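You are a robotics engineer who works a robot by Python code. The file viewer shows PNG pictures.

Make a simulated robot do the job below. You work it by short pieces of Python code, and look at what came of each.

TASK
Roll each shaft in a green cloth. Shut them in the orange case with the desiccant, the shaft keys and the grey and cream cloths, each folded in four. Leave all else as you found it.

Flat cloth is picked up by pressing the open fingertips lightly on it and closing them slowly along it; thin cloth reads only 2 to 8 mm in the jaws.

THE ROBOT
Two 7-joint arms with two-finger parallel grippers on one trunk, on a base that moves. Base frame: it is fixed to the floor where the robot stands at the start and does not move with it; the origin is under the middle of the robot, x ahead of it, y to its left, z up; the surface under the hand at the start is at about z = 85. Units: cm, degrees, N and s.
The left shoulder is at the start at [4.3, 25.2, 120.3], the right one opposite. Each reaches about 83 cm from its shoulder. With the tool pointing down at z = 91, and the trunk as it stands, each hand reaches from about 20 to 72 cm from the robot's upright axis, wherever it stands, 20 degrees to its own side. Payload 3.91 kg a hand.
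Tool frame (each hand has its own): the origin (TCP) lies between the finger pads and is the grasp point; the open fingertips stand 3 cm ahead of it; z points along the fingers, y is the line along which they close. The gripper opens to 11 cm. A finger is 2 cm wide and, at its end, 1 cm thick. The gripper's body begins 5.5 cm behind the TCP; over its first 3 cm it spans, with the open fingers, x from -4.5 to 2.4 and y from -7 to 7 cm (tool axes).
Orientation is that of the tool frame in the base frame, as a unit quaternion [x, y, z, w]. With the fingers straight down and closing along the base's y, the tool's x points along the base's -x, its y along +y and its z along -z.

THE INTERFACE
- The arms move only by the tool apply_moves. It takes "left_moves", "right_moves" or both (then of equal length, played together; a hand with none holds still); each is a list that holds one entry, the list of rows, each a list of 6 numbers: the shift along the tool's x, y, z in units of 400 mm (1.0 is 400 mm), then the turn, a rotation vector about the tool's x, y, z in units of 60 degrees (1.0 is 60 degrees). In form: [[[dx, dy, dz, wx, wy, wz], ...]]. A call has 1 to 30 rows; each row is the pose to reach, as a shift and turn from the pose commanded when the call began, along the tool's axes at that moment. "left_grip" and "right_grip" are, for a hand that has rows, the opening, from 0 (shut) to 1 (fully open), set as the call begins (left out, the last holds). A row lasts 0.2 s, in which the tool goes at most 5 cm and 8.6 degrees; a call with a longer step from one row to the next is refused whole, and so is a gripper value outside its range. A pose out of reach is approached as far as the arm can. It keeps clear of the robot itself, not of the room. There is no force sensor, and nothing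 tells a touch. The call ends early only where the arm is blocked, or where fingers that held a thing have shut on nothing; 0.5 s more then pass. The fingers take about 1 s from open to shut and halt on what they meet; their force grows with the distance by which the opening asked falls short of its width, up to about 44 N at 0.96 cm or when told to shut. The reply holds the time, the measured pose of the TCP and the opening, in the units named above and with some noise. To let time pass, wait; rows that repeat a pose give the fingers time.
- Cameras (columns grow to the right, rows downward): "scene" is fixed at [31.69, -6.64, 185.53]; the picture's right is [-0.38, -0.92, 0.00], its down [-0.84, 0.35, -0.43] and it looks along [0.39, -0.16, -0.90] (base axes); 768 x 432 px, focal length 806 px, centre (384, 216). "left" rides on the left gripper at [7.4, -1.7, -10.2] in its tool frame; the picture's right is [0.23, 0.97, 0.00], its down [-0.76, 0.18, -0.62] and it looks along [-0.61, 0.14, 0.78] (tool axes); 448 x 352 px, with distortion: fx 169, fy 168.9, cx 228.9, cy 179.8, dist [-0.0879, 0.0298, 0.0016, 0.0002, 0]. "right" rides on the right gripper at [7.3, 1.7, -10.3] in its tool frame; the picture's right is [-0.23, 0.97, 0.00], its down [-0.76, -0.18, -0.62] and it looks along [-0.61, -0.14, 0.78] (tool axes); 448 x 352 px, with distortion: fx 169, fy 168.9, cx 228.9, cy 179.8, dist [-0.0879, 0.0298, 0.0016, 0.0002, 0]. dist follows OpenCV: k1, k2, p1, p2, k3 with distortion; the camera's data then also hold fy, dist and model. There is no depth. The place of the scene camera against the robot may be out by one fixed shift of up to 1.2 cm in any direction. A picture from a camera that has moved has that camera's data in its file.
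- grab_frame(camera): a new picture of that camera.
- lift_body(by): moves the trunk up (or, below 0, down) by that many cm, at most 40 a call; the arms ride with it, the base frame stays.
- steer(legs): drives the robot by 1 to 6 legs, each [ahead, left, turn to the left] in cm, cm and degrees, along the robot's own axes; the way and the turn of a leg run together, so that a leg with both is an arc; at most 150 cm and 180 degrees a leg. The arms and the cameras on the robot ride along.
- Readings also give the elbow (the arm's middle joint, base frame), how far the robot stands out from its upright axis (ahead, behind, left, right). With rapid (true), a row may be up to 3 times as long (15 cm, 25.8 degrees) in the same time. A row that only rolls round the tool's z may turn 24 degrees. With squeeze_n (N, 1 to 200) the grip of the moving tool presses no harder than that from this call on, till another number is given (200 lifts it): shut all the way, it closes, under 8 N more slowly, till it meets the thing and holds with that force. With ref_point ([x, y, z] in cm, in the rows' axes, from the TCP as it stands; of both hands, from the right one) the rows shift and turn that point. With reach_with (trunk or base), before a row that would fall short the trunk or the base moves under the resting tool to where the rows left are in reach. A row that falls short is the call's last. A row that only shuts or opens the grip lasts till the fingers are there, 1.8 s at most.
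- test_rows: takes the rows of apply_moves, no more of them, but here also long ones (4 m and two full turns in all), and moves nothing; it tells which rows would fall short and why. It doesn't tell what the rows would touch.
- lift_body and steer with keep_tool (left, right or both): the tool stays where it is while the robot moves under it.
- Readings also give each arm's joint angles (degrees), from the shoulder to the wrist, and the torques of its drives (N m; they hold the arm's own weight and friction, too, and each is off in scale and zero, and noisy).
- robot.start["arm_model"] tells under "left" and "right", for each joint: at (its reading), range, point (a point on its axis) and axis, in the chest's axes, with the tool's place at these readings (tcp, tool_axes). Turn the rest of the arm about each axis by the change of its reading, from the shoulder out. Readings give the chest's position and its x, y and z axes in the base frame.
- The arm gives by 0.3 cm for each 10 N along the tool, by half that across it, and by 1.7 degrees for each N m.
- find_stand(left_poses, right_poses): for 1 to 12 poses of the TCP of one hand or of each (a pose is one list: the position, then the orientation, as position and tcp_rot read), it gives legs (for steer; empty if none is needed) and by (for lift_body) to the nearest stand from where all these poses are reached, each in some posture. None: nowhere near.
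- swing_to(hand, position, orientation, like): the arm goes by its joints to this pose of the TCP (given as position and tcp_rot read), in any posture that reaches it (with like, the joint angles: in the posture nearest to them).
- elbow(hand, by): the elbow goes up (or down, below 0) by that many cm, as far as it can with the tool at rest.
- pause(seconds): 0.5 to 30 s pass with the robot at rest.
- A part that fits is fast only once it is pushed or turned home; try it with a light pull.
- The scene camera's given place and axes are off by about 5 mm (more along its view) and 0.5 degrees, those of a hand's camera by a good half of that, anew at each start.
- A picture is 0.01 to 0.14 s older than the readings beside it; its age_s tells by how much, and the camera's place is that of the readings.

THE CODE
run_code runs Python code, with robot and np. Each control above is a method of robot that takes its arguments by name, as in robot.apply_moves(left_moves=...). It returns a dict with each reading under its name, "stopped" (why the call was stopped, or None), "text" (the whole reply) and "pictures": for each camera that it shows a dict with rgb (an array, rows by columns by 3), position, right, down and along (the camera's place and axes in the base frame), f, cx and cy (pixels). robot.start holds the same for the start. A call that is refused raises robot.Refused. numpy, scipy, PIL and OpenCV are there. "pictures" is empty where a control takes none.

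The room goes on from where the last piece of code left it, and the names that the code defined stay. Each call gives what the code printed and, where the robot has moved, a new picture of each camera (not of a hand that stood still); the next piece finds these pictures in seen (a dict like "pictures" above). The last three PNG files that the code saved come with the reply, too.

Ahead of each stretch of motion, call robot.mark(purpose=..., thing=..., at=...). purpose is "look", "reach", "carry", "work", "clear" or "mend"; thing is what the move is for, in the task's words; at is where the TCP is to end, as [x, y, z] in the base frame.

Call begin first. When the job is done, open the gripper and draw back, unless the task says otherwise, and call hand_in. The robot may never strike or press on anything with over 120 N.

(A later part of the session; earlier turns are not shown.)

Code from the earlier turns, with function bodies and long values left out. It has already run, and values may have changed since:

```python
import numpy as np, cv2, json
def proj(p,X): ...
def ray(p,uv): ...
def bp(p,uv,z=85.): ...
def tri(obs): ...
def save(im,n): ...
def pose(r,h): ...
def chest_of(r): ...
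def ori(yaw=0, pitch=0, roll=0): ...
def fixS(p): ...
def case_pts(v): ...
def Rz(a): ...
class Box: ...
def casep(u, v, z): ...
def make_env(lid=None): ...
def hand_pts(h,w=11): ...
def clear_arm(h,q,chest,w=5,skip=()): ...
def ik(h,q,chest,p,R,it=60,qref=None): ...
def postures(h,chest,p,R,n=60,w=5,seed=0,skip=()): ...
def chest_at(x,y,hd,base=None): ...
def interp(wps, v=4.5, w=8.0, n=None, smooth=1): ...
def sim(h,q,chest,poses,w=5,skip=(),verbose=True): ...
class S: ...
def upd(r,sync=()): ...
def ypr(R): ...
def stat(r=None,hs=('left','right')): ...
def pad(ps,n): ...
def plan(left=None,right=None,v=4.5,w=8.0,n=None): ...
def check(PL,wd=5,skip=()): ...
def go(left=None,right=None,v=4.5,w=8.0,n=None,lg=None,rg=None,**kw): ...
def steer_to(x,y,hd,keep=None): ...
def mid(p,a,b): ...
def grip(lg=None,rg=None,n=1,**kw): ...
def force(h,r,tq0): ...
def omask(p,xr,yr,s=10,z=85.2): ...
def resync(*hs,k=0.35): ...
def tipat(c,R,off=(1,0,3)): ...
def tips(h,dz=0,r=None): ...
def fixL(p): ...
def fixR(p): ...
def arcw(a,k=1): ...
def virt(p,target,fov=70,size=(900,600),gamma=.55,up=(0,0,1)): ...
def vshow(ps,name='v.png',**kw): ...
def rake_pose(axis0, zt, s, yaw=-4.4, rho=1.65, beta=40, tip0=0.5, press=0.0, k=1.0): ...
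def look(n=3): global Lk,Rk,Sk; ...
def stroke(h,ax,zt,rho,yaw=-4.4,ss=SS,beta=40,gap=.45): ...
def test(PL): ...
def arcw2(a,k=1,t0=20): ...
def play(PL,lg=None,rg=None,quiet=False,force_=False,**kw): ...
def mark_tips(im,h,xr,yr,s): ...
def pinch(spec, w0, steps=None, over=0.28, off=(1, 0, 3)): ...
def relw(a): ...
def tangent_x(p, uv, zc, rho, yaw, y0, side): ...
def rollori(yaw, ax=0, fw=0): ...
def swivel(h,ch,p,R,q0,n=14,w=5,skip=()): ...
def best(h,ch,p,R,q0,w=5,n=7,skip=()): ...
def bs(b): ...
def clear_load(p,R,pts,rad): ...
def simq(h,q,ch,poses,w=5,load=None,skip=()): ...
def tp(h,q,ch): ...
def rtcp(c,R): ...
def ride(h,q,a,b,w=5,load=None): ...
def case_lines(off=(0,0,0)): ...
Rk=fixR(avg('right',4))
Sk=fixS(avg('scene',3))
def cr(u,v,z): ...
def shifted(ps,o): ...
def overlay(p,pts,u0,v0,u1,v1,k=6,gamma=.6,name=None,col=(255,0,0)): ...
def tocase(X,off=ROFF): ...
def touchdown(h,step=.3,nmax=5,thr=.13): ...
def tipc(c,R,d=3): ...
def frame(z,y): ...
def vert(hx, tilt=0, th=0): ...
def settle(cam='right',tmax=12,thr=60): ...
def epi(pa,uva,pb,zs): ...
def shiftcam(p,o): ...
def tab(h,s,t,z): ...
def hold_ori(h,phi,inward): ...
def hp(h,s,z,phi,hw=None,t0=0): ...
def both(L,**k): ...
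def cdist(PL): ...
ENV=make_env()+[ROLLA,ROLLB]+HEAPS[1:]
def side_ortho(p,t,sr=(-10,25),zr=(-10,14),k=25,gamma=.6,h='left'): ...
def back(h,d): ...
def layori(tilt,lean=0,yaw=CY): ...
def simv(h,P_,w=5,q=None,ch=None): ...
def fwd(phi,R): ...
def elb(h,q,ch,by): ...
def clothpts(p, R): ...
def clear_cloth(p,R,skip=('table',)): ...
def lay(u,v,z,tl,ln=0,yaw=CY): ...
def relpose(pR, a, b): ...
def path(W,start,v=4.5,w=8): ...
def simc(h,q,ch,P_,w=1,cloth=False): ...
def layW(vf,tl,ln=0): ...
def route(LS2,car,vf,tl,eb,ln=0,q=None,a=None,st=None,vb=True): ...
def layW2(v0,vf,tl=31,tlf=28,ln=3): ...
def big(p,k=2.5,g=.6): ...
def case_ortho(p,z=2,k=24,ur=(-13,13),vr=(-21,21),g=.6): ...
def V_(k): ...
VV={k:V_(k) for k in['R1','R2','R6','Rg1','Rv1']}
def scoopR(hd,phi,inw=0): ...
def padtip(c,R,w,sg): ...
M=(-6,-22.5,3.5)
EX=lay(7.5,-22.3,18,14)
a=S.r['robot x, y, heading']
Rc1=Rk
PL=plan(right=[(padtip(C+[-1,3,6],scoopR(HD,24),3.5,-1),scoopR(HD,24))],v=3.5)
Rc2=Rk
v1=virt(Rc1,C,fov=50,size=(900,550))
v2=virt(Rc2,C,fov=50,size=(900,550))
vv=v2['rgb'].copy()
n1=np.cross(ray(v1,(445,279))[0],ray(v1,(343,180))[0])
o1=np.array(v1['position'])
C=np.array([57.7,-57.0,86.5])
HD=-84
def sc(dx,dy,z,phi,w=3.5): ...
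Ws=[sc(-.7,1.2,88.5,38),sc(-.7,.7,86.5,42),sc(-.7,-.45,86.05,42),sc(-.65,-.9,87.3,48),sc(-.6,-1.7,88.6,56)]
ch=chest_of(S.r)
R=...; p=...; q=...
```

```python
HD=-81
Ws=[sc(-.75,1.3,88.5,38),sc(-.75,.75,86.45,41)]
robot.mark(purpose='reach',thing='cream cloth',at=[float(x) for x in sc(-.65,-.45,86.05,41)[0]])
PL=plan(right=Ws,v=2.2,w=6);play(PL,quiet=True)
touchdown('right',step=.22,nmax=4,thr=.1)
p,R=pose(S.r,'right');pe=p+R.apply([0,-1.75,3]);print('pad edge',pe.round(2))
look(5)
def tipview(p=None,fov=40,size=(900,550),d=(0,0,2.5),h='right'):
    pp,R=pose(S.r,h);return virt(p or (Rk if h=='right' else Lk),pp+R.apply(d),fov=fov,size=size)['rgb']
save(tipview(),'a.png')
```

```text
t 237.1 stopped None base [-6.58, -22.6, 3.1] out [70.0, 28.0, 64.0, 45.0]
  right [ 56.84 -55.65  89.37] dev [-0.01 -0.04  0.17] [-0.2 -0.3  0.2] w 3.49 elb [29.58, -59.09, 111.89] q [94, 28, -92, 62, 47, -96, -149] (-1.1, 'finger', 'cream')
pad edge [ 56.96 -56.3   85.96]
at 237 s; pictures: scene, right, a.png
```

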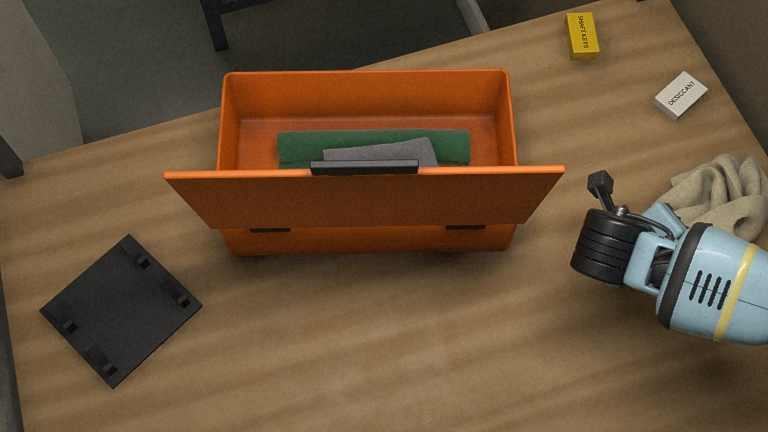

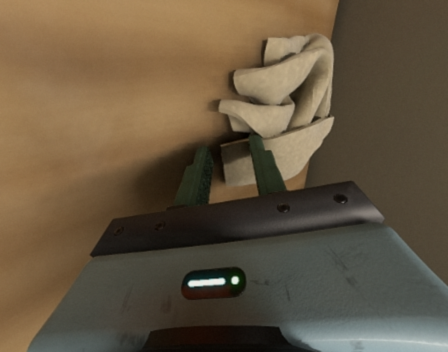

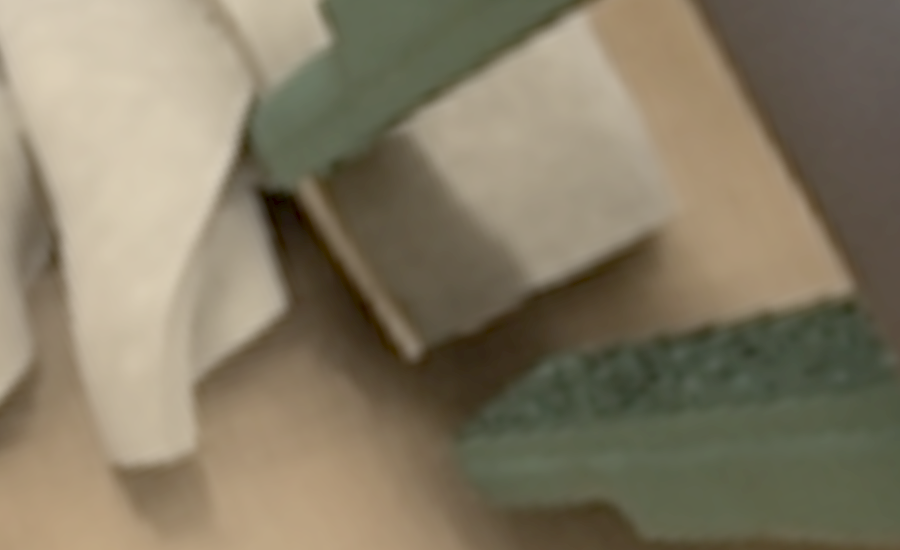

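```python
pp,R=pose(S.r,'right');v3=virt(Rk,pp+R.apply([0,0,2.5]),fov=40,size=(900,550))
print(tri([(v1,(445,279)),(v2,(441,276)),(v3,(416,357))]))
PL=plan(right=[sc(-.75,.2,85.9,41),sc(-.7,-.45,85.9,41)],v=.7);play(PL)
look(5);save(tipview(),'a.png')
p,R=pose(S.r,'right');print('pad edge',(p+R.apply([0,-1.75,3])).round(2))
```

```text
(array([ 57.73, -57.04,  86.63]), [array([-1.4, -0.1]), array([-0.2,  1.2]), array([ 3.9, -1.5])])
t 237.9 stopped None base [-6.58, -22.6, 3.1] out [70.0, 28.0, 64.0, 46.0]
  right [ 56.86 -56.72  89.41] dev [-0.04  0.09  0.1 ] [-0.1 -0.1  0.2] w 3.52 elb [29.4, -59.71, 112.0] q [94, 30, -92, 62, 47, -96, -149] (-1.1, 'finger', 'cream')
pad edge [ 56.97 -57.37  86.  ]
at 238 s; pictures: scene, right, a.png
```

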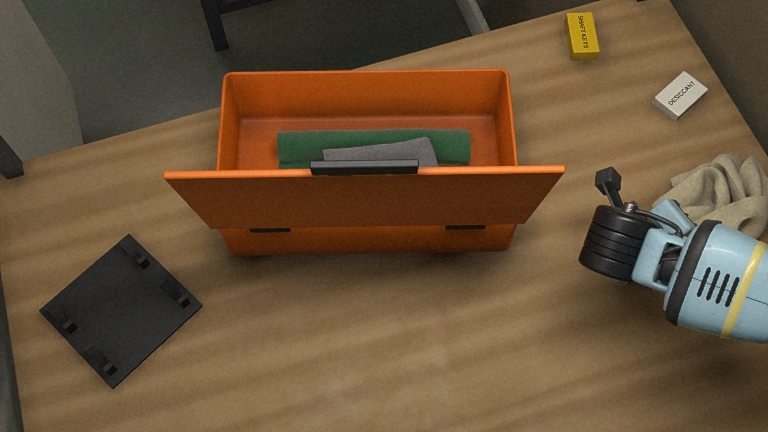

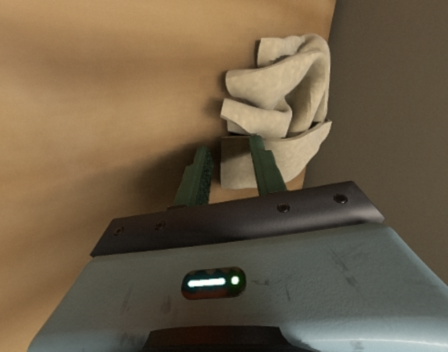

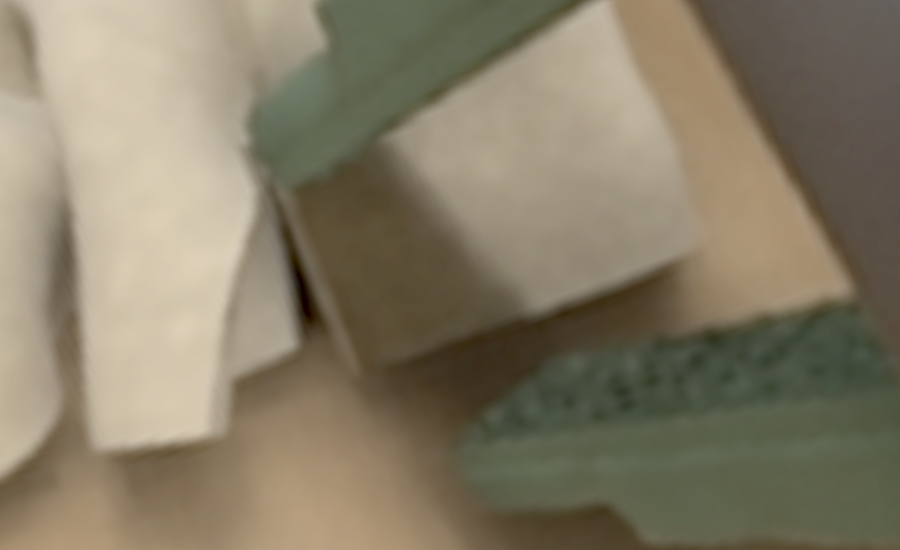

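```python
look(8)
pp,R=pose(S.r,'right');v4=virt(Rk,pp+R.apply([0,0,2.5]),fov=40,size=(900,550),gamma=.45)
for uv in((362,372),(695,250),(298,345),(160,447)):
    print(uv,[bp(v4,uv,z).round(2) for z in(86.3,86.6,87.4)])
vv=v4['rgb'].copy()
for sg in(-1,1):
  for x in(-1,1):
    for dy in(0,.9):
      X=pp+R.apply([x,sg*(3.52/2+dy),3]);uv=proj(v4,X[None])[0];cv2.circle(vv,(int(uv[0]),int(uv[1])),2,(255,0,0) if dy==0 else (0,0,255),-1)
      if sg>0: print(X.round(1))
im=cv2.resize((255*(Sk['rgb'][140:260,640:768]/255.)**.7).astype(np.uint8),None,fx=7,fy=7,interpolation=cv2.INTER_CUBIC)
save(vv,'a.png');save(im,'b.png')
```

```text
(362, 372) [array([[ 58.32, -58.57,  86.3 ]]), array([[ 58.44, -58.36,  86.6 ]]), array([[ 58.75, -57.79,  87.4 ]])]
(695, 250) [array([[ 53.45, -57.71,  86.3 ]]), array([[ 53.69, -57.52,  86.6 ]]), array([[ 54.33, -57.01,  87.4 ]])]
(298, 345) [array([[ 58.74, -59.42,  86.3 ]]), array([[ 58.85, -59.18,  86.6 ]]), array([[ 59.14, -58.56,  87.4 ]])]
(160, 447) [array([[ 60.88, -59.01,  86.3 ]]), array([[ 60.94, -58.79,  86.6 ]]), array([[ 61.08, -58.2 ,  87.4 ]])]
[ 56.4 -60.1  88.3]
[ 56.5 -60.8  88.9]
[ 58.4 -59.8  88.3]
[ 58.5 -60.5  88.9]
at 238 s; pictures: a.png, b.png
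```

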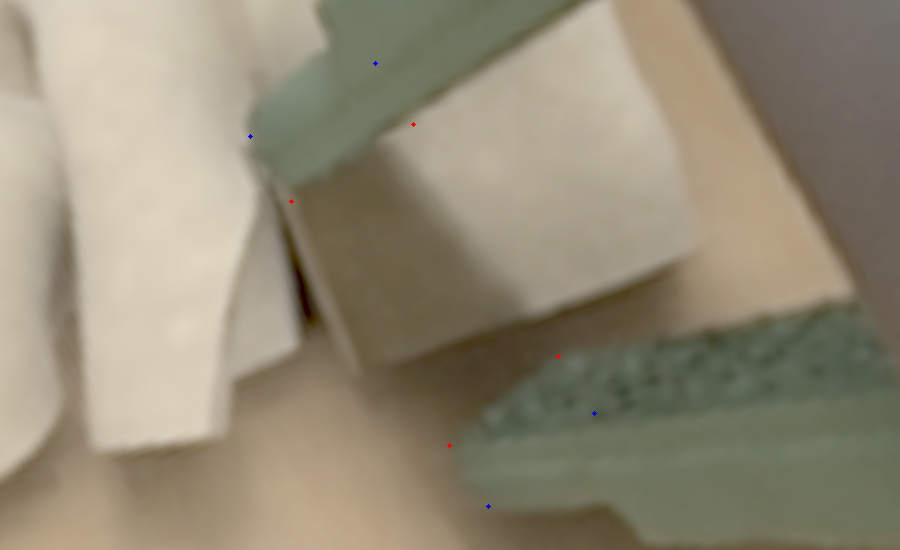

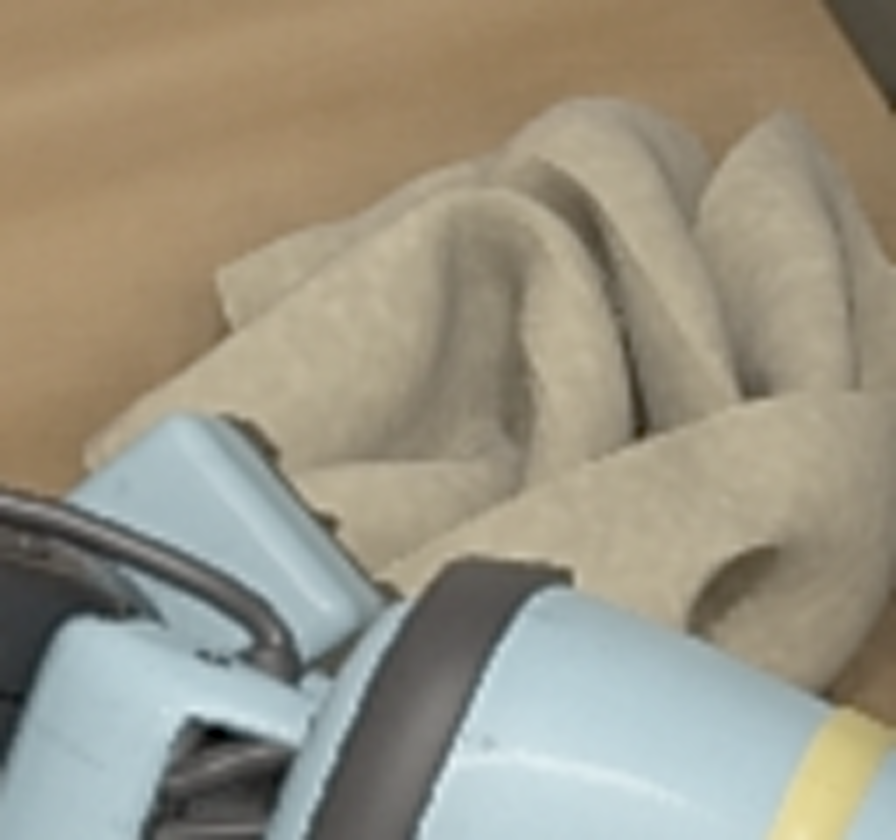

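```python
PL=plan(right=[sc(-.7,-.55,86.08,52,2.5)],v=.6,w=4);check(PL,2.5,('cream',));play(PL,rg=2.5)
look(6);save(tipview(),'a.png')
p,R=pose(S.r,'right');print('pad edge',(p+R.apply([0,-1.25,3])).round(2))
v5=virt(Rk,p+R.apply([0,0,2.5]),fov=40,size=(900,550))
```

```text
right q [  94.   25.  -97.   59.   41. -100. -146.] elbow [ 30. -57. 111.] worst (2.1, 'wrist', 'lid', 1) err 0.0
t 238.9 stopped None base [-6.58, -22.6, 3.1] out [70.0, 28.0, 64.0, 44.0]
  right [ 56.75 -56.1   88.94] dev [-0.   -0.12  0.03] [-0.   0.2  0.1] w 2.5 elb [30.09, -57.12, 111.1] q [94, 25, -97, 59, 41, -100, -146] (-1.2, 'finger', 'cream')
pad edge [ 56.99 -57.68  86.11]
at 239 s; pictures: scene, right, a.png
```

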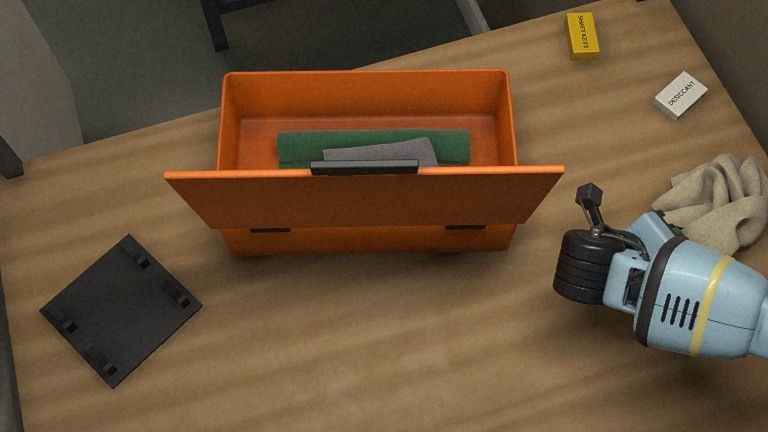

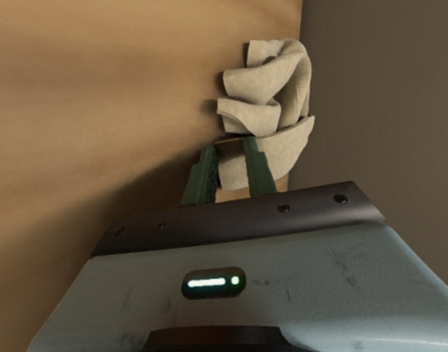

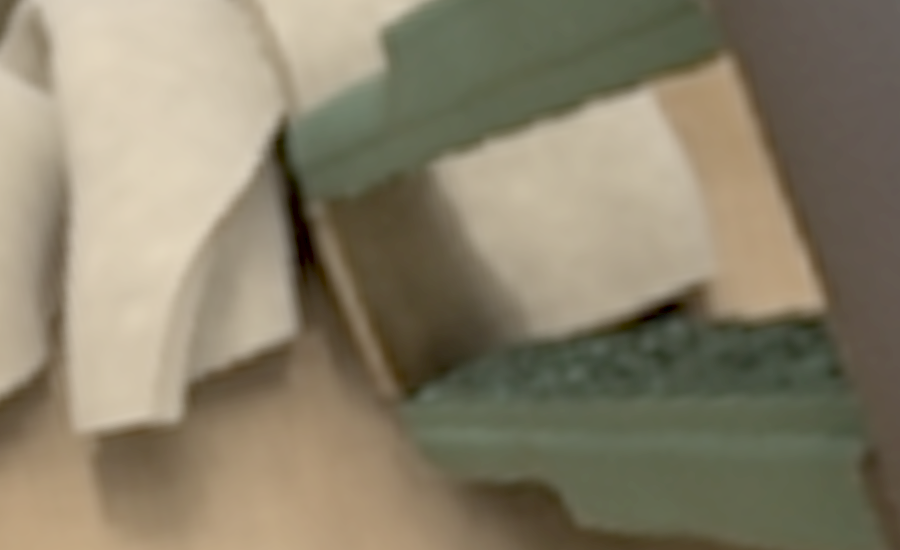

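```python
p,R=S.cmd['right']
play({'right':[(p+R.apply([0,.6,.15]),R)]},quiet=True)
play(plan(right=[sc(-.7,-.55,86.02,47,4.6)],v=1.5,w=6),rg=4.6)
look(6);save(tipview(fov=46),'a.png')
p,R=pose(S.r,'right');print('pad edge',(p+R.apply([0,-2.3,3])).round(2))
```

```text
t 240.3 stopped None base [-6.58, -22.6, 3.1] out [70.0, 28.0, 64.0, 45.0]
  right [ 56.87 -56.95  89.77] dev [-0.03 -0.02  0.02] [-0.3 -0.2  0.2] w 4.61 elb [29.69, -58.8, 112.22] q [95, 28, -97, 61, 44, -98, -147] (0.0, 'finger', 'cream')
pad edge [ 56.98 -57.59  86.05]
at 240 s; pictures: scene, right, a.png
```

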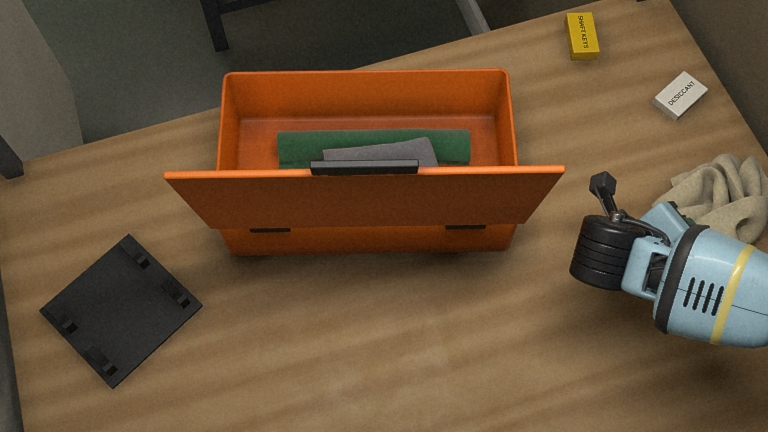

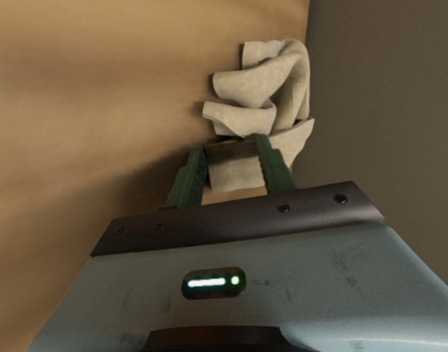

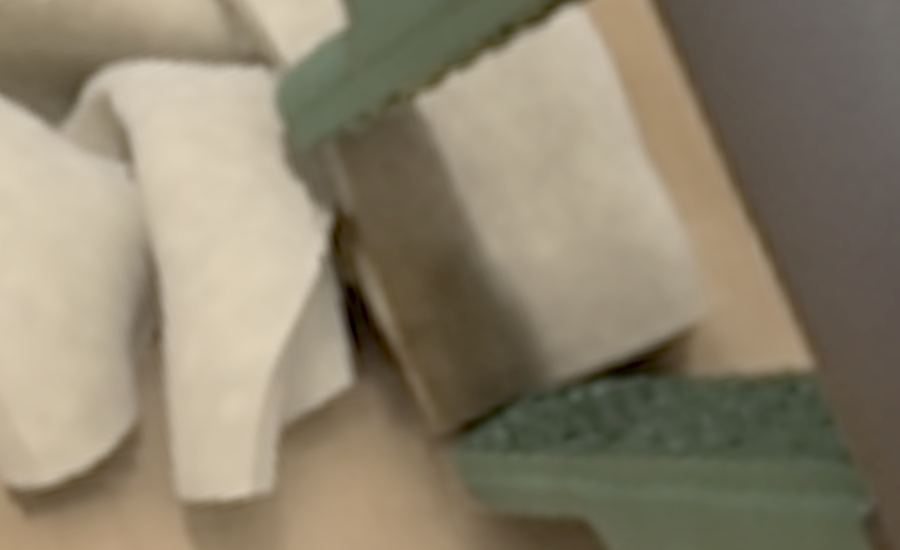

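```python
robot.mark(purpose='mend',thing='cream cloth',at=[float(x) for x in sc(-.6,.8,86.15,54,4.6)[0]])
HD=-79
PL=plan(right=[sc(-.6,.8,86.15,54,4.6)],v=1.5,w=5);check(PL,4.6,('cream',));play(PL)
look(8);p,R=pose(S.r,'right');v7=virt(Rk,p+R.apply([0,0,2.5]),fov=46,size=(900,550));vv=v7['rgb'].copy()
for X in([57.73,-57.04,86.63],[53.3,-57.1,86.5],[61.18,-56.77,87.43],[58.69,-58.77,86.64]):
    uv=proj(v7,np.array([X]))[0];cv2.circle(vv,(int(uv[0]),int(uv[1])),3,(255,0,0),-1)
save(vv,'a.png');print('pad edge',(p+R.apply([0,-2.3,3])).round(2))
```

```text
right q [  95.   24. -100.   60.   41. -100. -146.] elbow [ 30. -57. 112.] worst (2.1, 'wrist', 'lid', 0) err 0.0
t 241.2 stopped None base [-6.58, -22.6, 3.1] out [70.0, 28.0, 64.0, 44.0]
  right [ 56.84 -55.22  89.84] dev [-0.05 -0.08  0.07] [-0.1 -0.4 -0.1] w 4.64 elb [30.28, -56.8, 111.7] q [95, 24, -100, 61, 40, -100, -145] (0.7, 'finger', 'cream')
pad edge [ 57.07 -56.28  86.22]
at 241 s; pictures: scene, right, a.png
```

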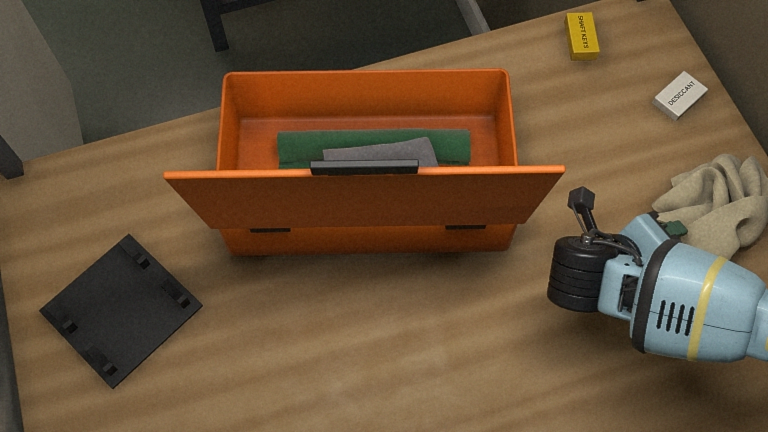

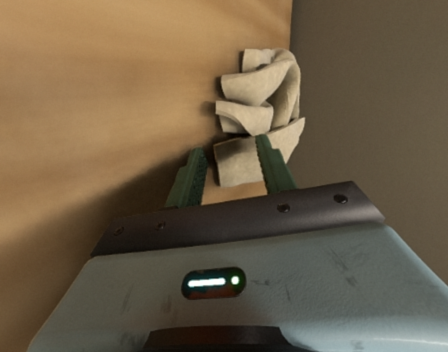

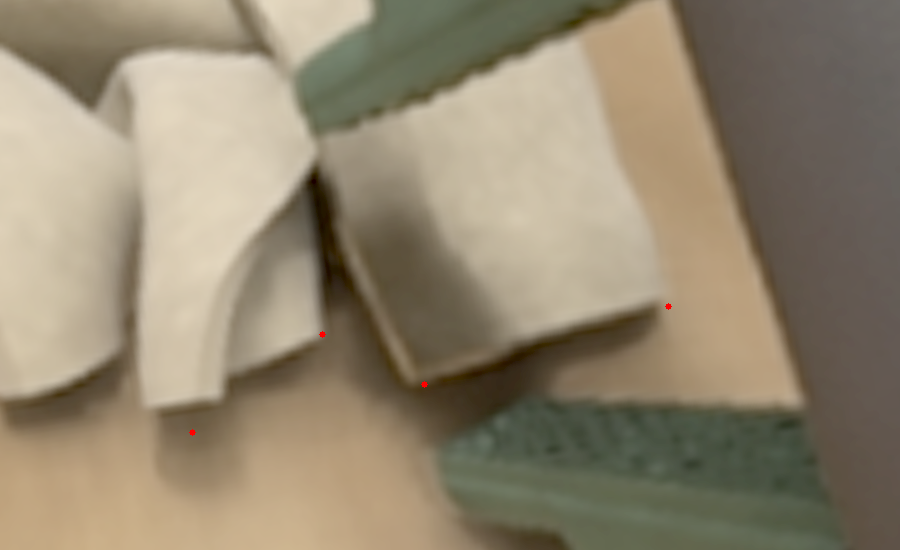

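```python
robot.mark(purpose='reach',thing='cream cloth',at=[float(x) for x in sc(-.3,-.4,86.,52,4.6)[0]])
PL=plan(right=[sc(-.35,.3,85.93,52,4.6),sc(-.3,-.42,85.93,52,4.6)],v=.7,w=5);play(PL)
look(8);p,R=pose(S.r,'right');v7=virt(Rk,p+R.apply([0,-.8,2.5]),fov=40,size=(900,550));vv=v7['rgb'].copy()
for X in([57.73,-57.04,86.63],[53.3,-57.1,86.5],[61.18,-56.77,87.43],[58.69,-58.77,86.64]):
    uv=proj(v7,np.array([X]))[0];cv2.circle(vv,(int(uv[0]),int(uv[1])),3,(255,0,0),-1)
save(vv,'a.png');print('pad edge',(p+R.apply([0,-2.3,3])).round(2))
```

```text
t 242.2 stopped None base [-6.58, -22.6, 3.1] out [70.0, 28.0, 64.0, 44.0]
  right [ 57.21 -56.33  89.75] dev [-0.01  0.16  0.16] [ 0.2 -0.   0.1] w 4.61 elb [30.09, -57.72, 111.9] q [95, 26, -99, 60, 41, -98, -147] (0.4, 'finger', 'cream')
pad edge [ 57.4  -57.25  86.09]
at 242 s; pictures: scene, right, a.png
```

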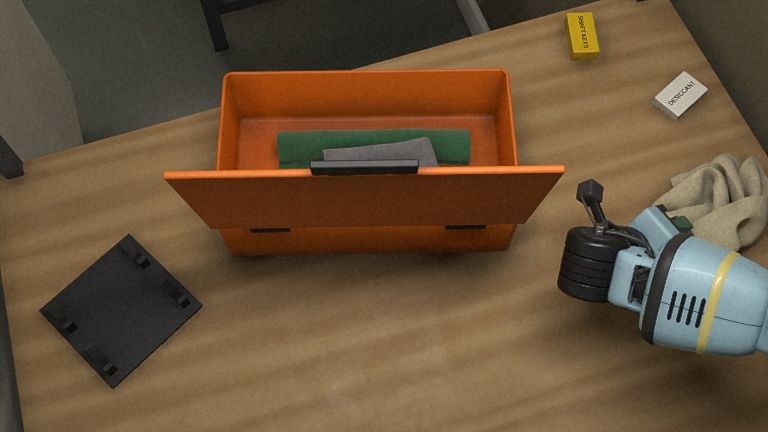

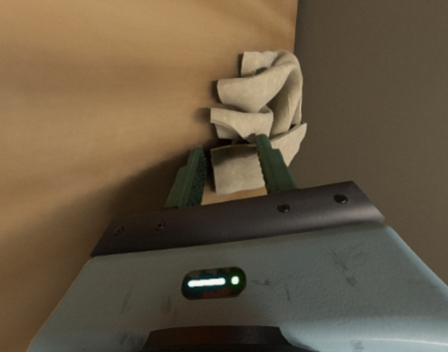

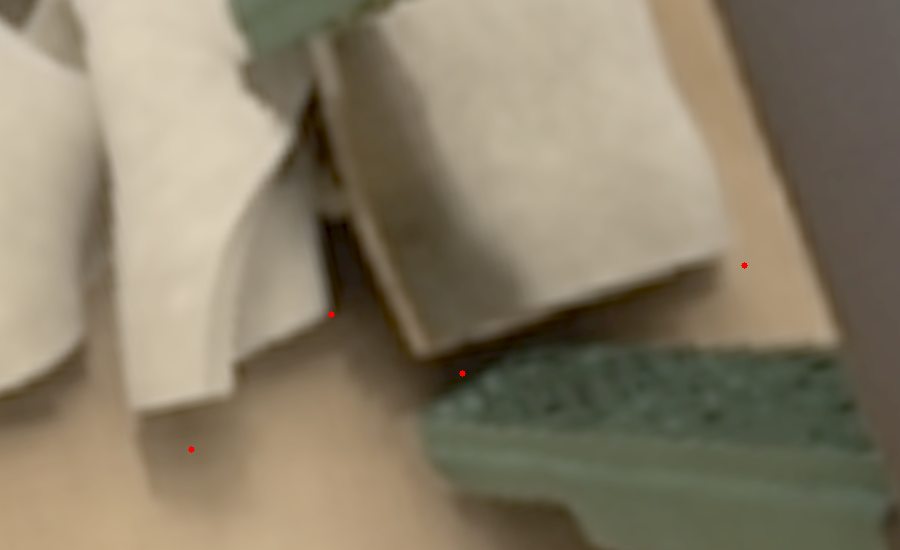

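```python
robot.mark(purpose='mend',thing='cream cloth',at=[float(x) for x in sc(-.4,-.4,86.,50,10)[0]])
PL=plan(right=[sc(-.5,1.1,86.3,51,10)],v=2,w=5);check(PL,10,('cream',));play(PL,quiet=True)
grip(rg=10,quiet=True)
PL=plan(right=[sc(-.45,.4,85.92,50,10),sc(-.4,-.5,85.92,50,10)],v=.8,w=5);play(PL)
def cview(w):
    global v7
    look(8);p,R=pose(S.r,'right');v7=virt(Rk,p+R.apply([0,-w/2+1.5,2.5]),fov=44,size=(900,550));vv=v7['rgb'].copy()
    for X in([57.73,-57.04,86.63],[53.3,-57.1,86.5],[61.18,-56.77,87.43],[58.69,-58.77,86.64]):
        uv=proj(v7,np.array([X]))[0];cv2.circle(vv,(int(uv[0]),int(uv[1])),3,(255,0,0),-1)
    save(vv,'a.png');print('pad edge',(p+R.apply([0,-S.r['right_grip_width']/2,3])).round(2))
cview(10)
```

```text
right q [  97.   27.  -98.   63.   42. -100. -149.] elbow [ 30. -59. 113.] worst (1.7, 'wrist', 'lid', 1) err 0.0
t 245.0 stopped None base [-6.58, -22.6, 3.1] out [70.0, 28.0, 64.0, 46.0]
  right [ 57.44 -58.3   91.82] dev [-0.03  0.1   0.14] [0.2 0.1 0.3] w 10.02 elb [29.59, -59.71, 113.21] q [97, 30, -97, 63, 42, -98, -150] (1.1, 'finger', 'cream')
pad edge [ 57.25 -57.38  86.06]
at 245 s; pictures: scene, right, a.png
```

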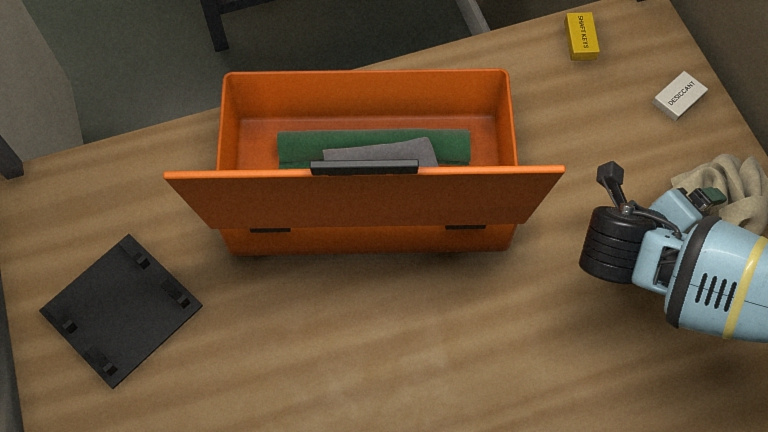

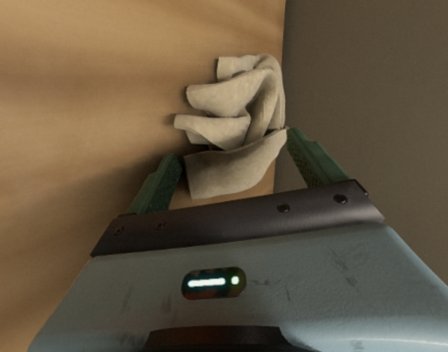

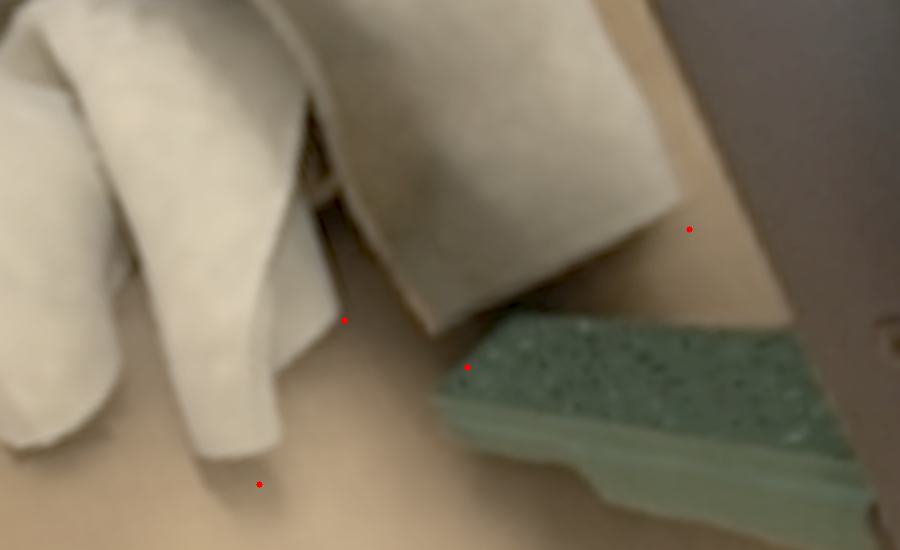

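```python
robot.mark(purpose='reach',thing='cream cloth',at=[float(x) for x in sc(-.4,-1.2,87.6,56,10)[0]])
PL=plan(right=[sc(-.4,-.75,86.6,53,10),sc(-.4,-1.05,87.6,56,10)],v=.5,w=3);check(PL,10,('cream',));play(PL)
cview(10)
```

```text
right q [  98.   29. -100.   64.   39. -102. -149.] elbow [ 30. -59. 114.] worst (2.1, 'wrist', 'lid', 3) err 0.0
t 246.1 stopped None base [-6.58, -22.6, 3.1] out [70.0, 28.0, 64.0, 46.0]
  right [ 57.42 -58.43  93.48] dev [ 0.06 -0.08  0.06] [ 0.  -0.  -0.1] w 10.02 elb [29.91, -59.21, 113.6] q [98, 29, -99, 64, 39, -102, -149] (0.2, 'finger', 'cream')
pad edge [ 57.36 -58.12  87.65]
at 246 s; pictures: scene, right, a.png
```

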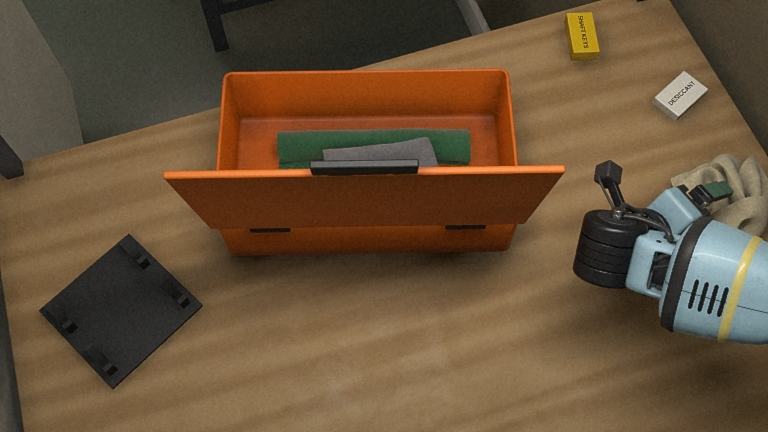

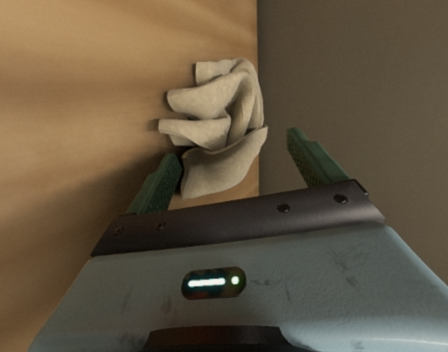

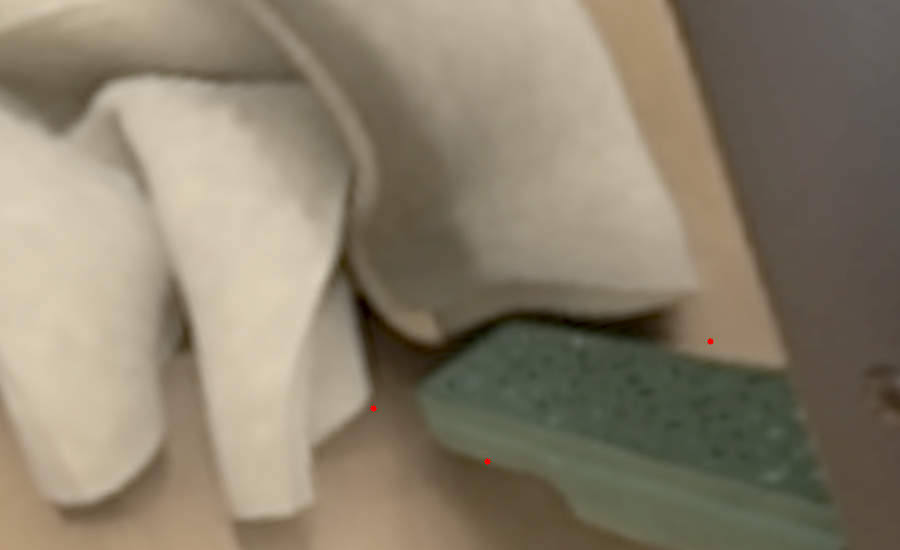

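```python
PL=plan(right=[sc(-.45,-1.2,89,57,10),sc(-.5,-1.5,90.3,58,10)],v=.7,w=3);check(PL,10,('cream',));play(PL)
cview(10)
```

```text
right q [ 100.   30. -100.   67.   39. -105. -149.] elbow [ 30. -60. 115.] worst (2.0, 'wrist', 'lid', 1) err 0.0
t 247.4 stopped None base [-6.58, -22.6, 3.1] out [70.0, 28.0, 64.0, 47.0]
  right [ 57.26 -58.7   96.19] dev [ 0.04 -0.1   0.06] [ 0.3  0.1 -0. ] w 10.02 elb [29.91, -59.89, 114.9] q [100, 30, -100, 67, 39, -105, -150] (-0.2, 'finger', 'cream')
pad edge [ 57.23 -58.56  90.35]
at 247 s; pictures: scene, right, a.png
```

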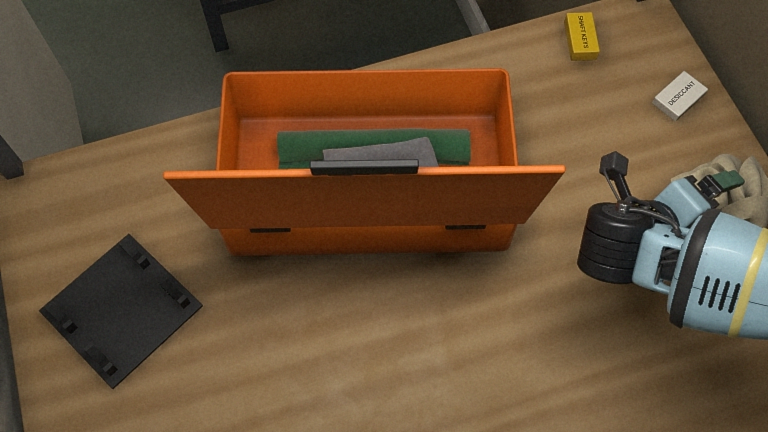

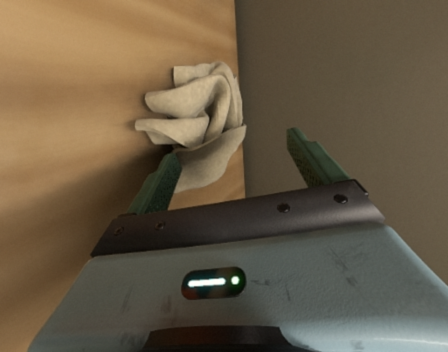

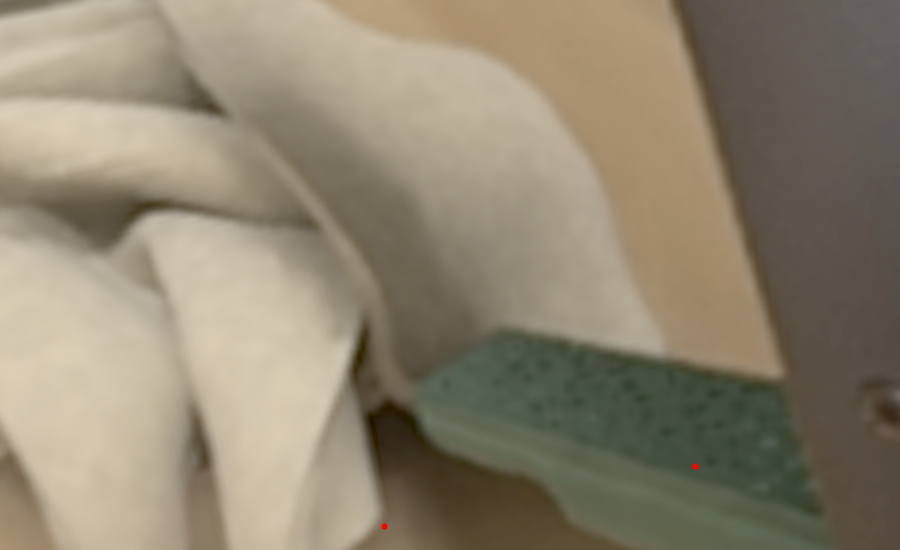

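```python
Rv=ori(180-2)
cpc=np.array([56.8,-56.5,85.75])
robot.mark(purpose='mend',thing='cream cloth',at=[float(x) for x in tipc(cpc,Rv)])
Wv=[(tipc([57,-57.2,93.5],scoopR(-85,35)),scoopR(-85,35)),(tipc(cpc+[0,.3,4.6],Rv),Rv)]
PL=plan(right=Wv,v=2,w=8);check(PL,4.2,('cream',));play(PL,rg=4.2)
look(8);p,R=pose(S.r,'right');v8=virt(Rk,[57,-58,87],fov=44,size=(900,550));vv=v8['rgb'].copy()
for X in([57.73,-57.04,86.63],[53.3,-57.1,86.5],[61.18,-56.77,87.43],[58.69,-58.77,86.64]):
    uv=proj(v8,np.array([X]))[0];cv2.circle(vv,(int(uv[0]),int(uv[1])),3,(255,0,0),-1)
save(vv,'a.png')
```

```text
right q [  93.   39.  -71.   59.   75.  -90. -157.] elbow [ 27. -65. 113.] worst (1.1, 'wrist', 'lid', 1) err 0.0
t 249.5 stopped None base [-6.58, -22.6, 3.1] out [71.0, 28.0, 64.0, 51.0]
  right [ 56.8  -56.32  93.42] dev [ 0.   -0.12  0.07] [-0.2 -0.3 -0.1] w 4.22 elb [27.1, -64.8, 113.22] q [93, 39, -72, 59, 75, -90, -156] (0.4, 'finger', 'cream')
at 249 s; pictures: scene, right, a.png
```

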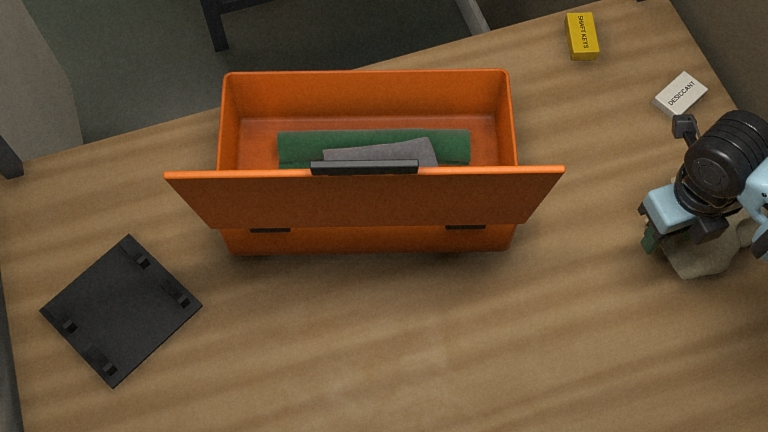

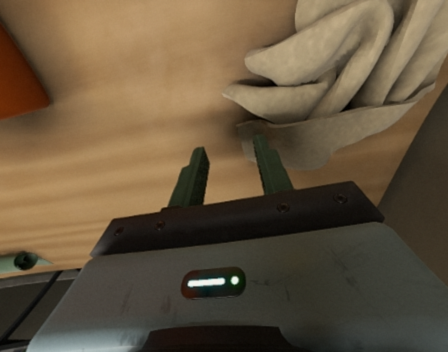

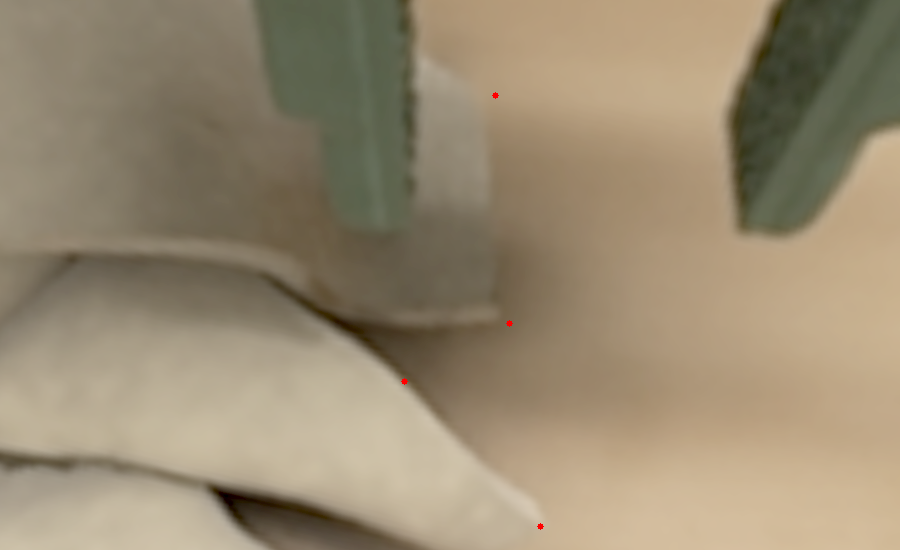

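```python
cpc=np.array([56.75,-57.1,85.85])
robot.mark(purpose='reach',thing='cream cloth',at=[float(x) for x in tipc(cpc,Rv)])
go(right=[(tipc(cpc+[0,.2,2.5],Rv),Rv),(tipc(cpc+[0,0,1.0],Rv),Rv)],v=1.8,quiet=True)
zc=pinch({'right':(cpc,Rv,(0,.5,0))},4.2,steps=[3.2],over=.25,off=(0,0,3))
look(8);save(tipview(fov=44),'a.png')
```

```text
contact {'right': np.float64(85.76)} {'right': np.float64(0.1600000000000108)}
t 251.7 stopped None base [-6.58, -22.6, 3.1] out [71.0, 28.0, 64.0, 50.0]
  right [ 56.78 -57.13  88.69] dev [ 0.03 -0.15  0.18] [-0.2  0.   0.1] w 3.26 elb [26.9, -63.99, 111.2] q [89, 38, -72, 55, 74, -85, -159] (-1.4, 'finger', 'cream')
at 252 s; pictures: scene, right, a.png
```

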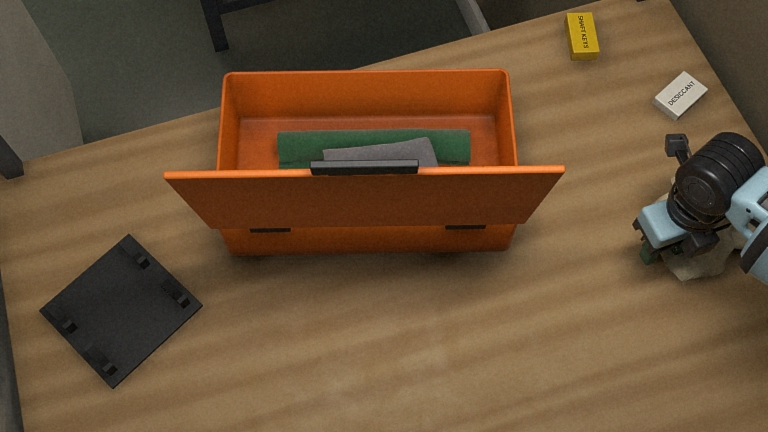

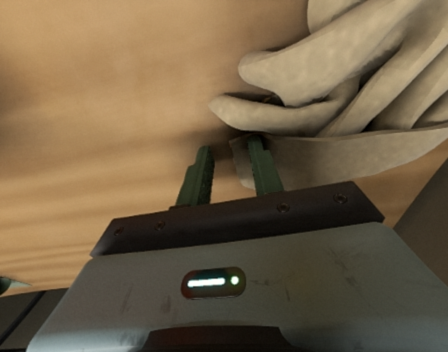

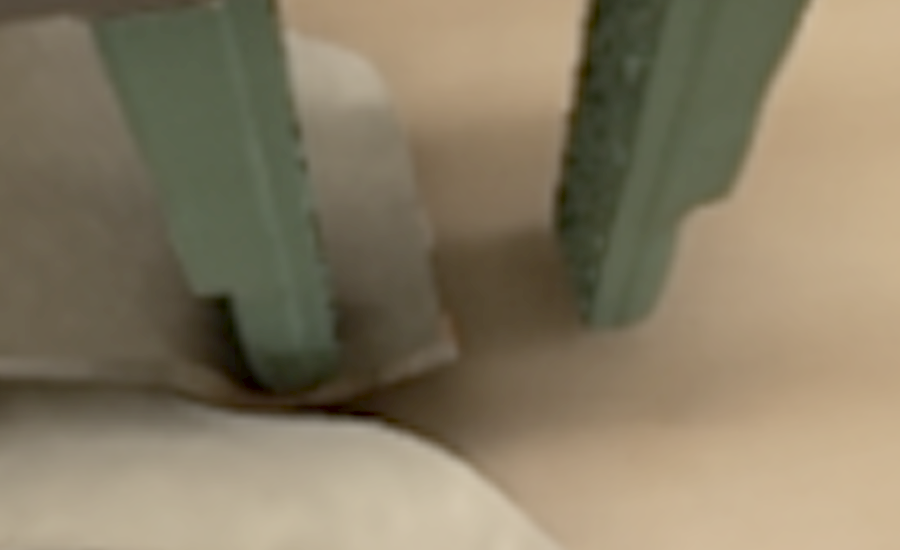

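```python
p,R=S.cmd['right']
for i,w_ in enumerate((2.1,1.25,0)):
    play({'right':[(p+[0,.15*(i+1),0],R)]},rg=w_,quiet=True)
stat(hs=['right'])
look(8);save(tipview(fov=44),'a.png')
```

```text
t 254.3 stopped None base [-6.59, -22.6, 3.1] out [71.0, 28.0, 64.0, 50.0]
  right [ 56.75 -56.75  89.04] dev [ 0.   -0.22  0.53] [-0.3  0.   0.1] w 0.29 elb [26.99, -63.91, 111.28] q [89, 37, -72, 55, 74, -86, -159] (-0.7, 'finger', 'cream')
at 254 s; pictures: scene, right, a.png
```

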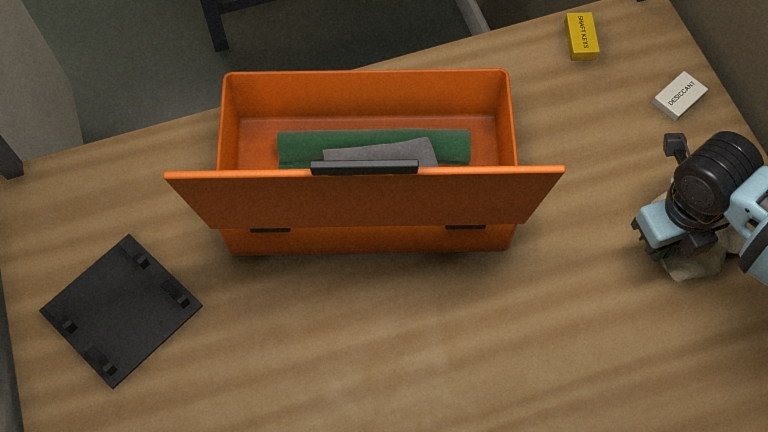

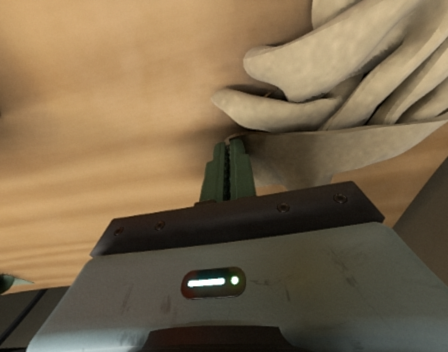

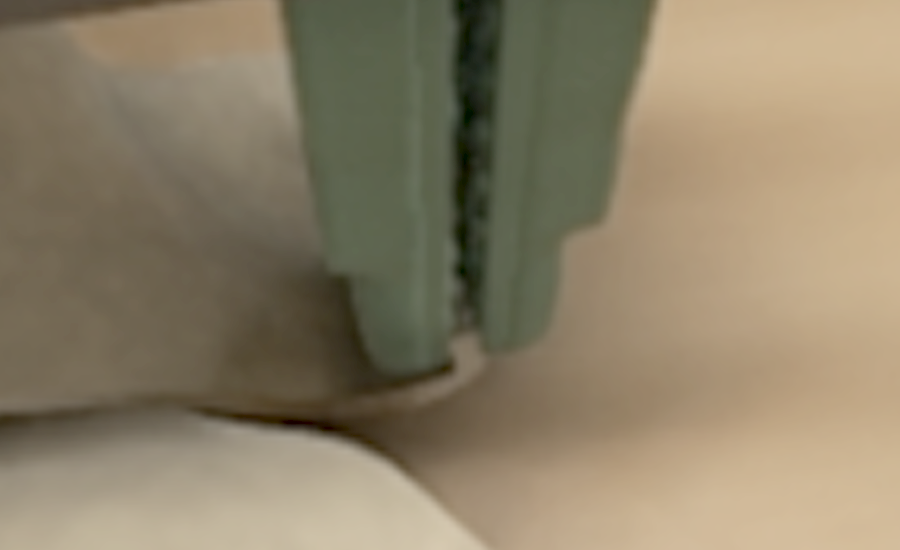

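```python
ENV[:]=[B for B in ENV if B.name!='cream']
def tw(c,R): return (tipc(c,R),R)
WH=[tw([56,-55.5,90],Rv),tw([53,-51,99],vert(-10,5,20)),tw([48,-42,112],vert(-30,14,40)),tw([44,-32,123],vert(-48,18,40)),tw([41.5,-24,130.5],vert(-60,15,40))]
PL=plan(right=WH,v=2.8,w=6);simv('right',PL['right'][::3]+PL['right'][-1:],.3);test(PL)
```

```text
0 [ 56. -56.  91.] [90, 39, -71, 59, 74, -88, -156] 0.0 (9.0, 'upper', 'wall') 59
1 [ 54. -53.  98.] [94, 44, -69, 76, 76, -94, -141] 0.0 (6.5, 'upper', 'wall') 54
2 [ 51. -49. 105.] [97, 45, -65, 87, 79, -99, -123] 0.0 (5.7, 'upper', 'wall') 50
3 [ 49. -45. 112.] [101, 44, -61, 95, 83, -103, -104] 0.0 (6.3, 'upper', 'wall') 48
4 [ 46. -40. 118.] [107, 39, -58, 98, 87, -107, -84] 0.0 (8.8, 'upper', 'wall') 46
5 [ 44. -34. 124.] [114, 31, -56, 97, 90, -110, -67] 0.0 (12.9, 'upper', 'wall') 47
6 [ 42. -28. 130.] [122, 20, -56, 88, 92, -114, -52] 0.0 (18.9, 'upper', 'wall') 50
7 [ 41. -24. 133.] [129, 13, -59, 79, 95, -115, -46] 0.0 (23.0, 'upper', 'wall') 53
every row is in reach
at 254 s; pictures: scene
```

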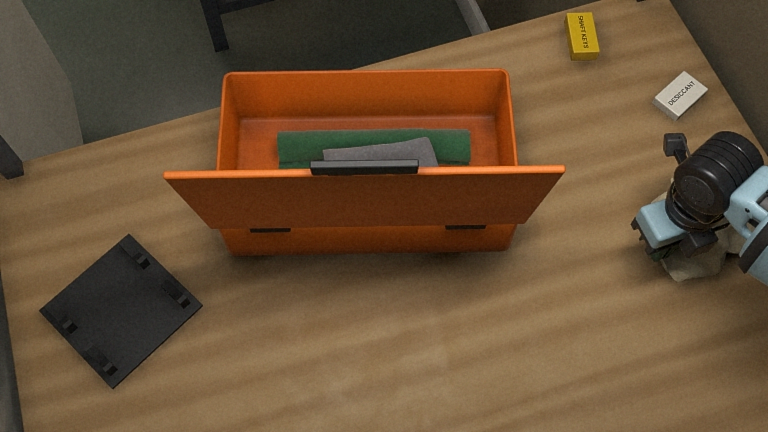

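```python
WH=[tw([56,-55.5,90],Rv),tw([53,-51,98],vert(-10,5,20)),tw([46.5,-39,108],vert(-30,14,40)),tw([42,-27,117],vert(-50,18,40)),tw([41,-24,124],vert(-60,18,40)),tw([41.5,-24,130.5],vert(-60,17,40))]
PL=plan(right=WH,v=2.6,w=6);check(PL,.3);test(PL)
robot.mark(purpose='carry',thing='cream cloth',at=[float(x) for x in WH[-1][0]])
play(PL)
look(2)
vshow([(Lk,[41,-24,110])],'v.png',fov=70,size=(700,900))
```

```text
right q [ 127.   13.  -57.   81.   93. -115.  -45.] elbow [ 30. -51. 132.] worst (5.7, 'upper', 'wall', 6) err 0.0
every row is in reach
t 259.5 stopped None base [-6.59, -22.6, 3.1] out [52.0, 28.0, 64.0, 40.0]
  right [ 40.77 -24.59 133.29] dev [-0.06 -0.03 -0.08] [ 0.1 -0.   0.2] w 0.22 elb [27.8, -53.68, 136.4] q [138, 18, -74, 82, 106, -103, -47] (19.9, 'upper', 'wall')
at 260 s; pictures: scene, right, v.png
```

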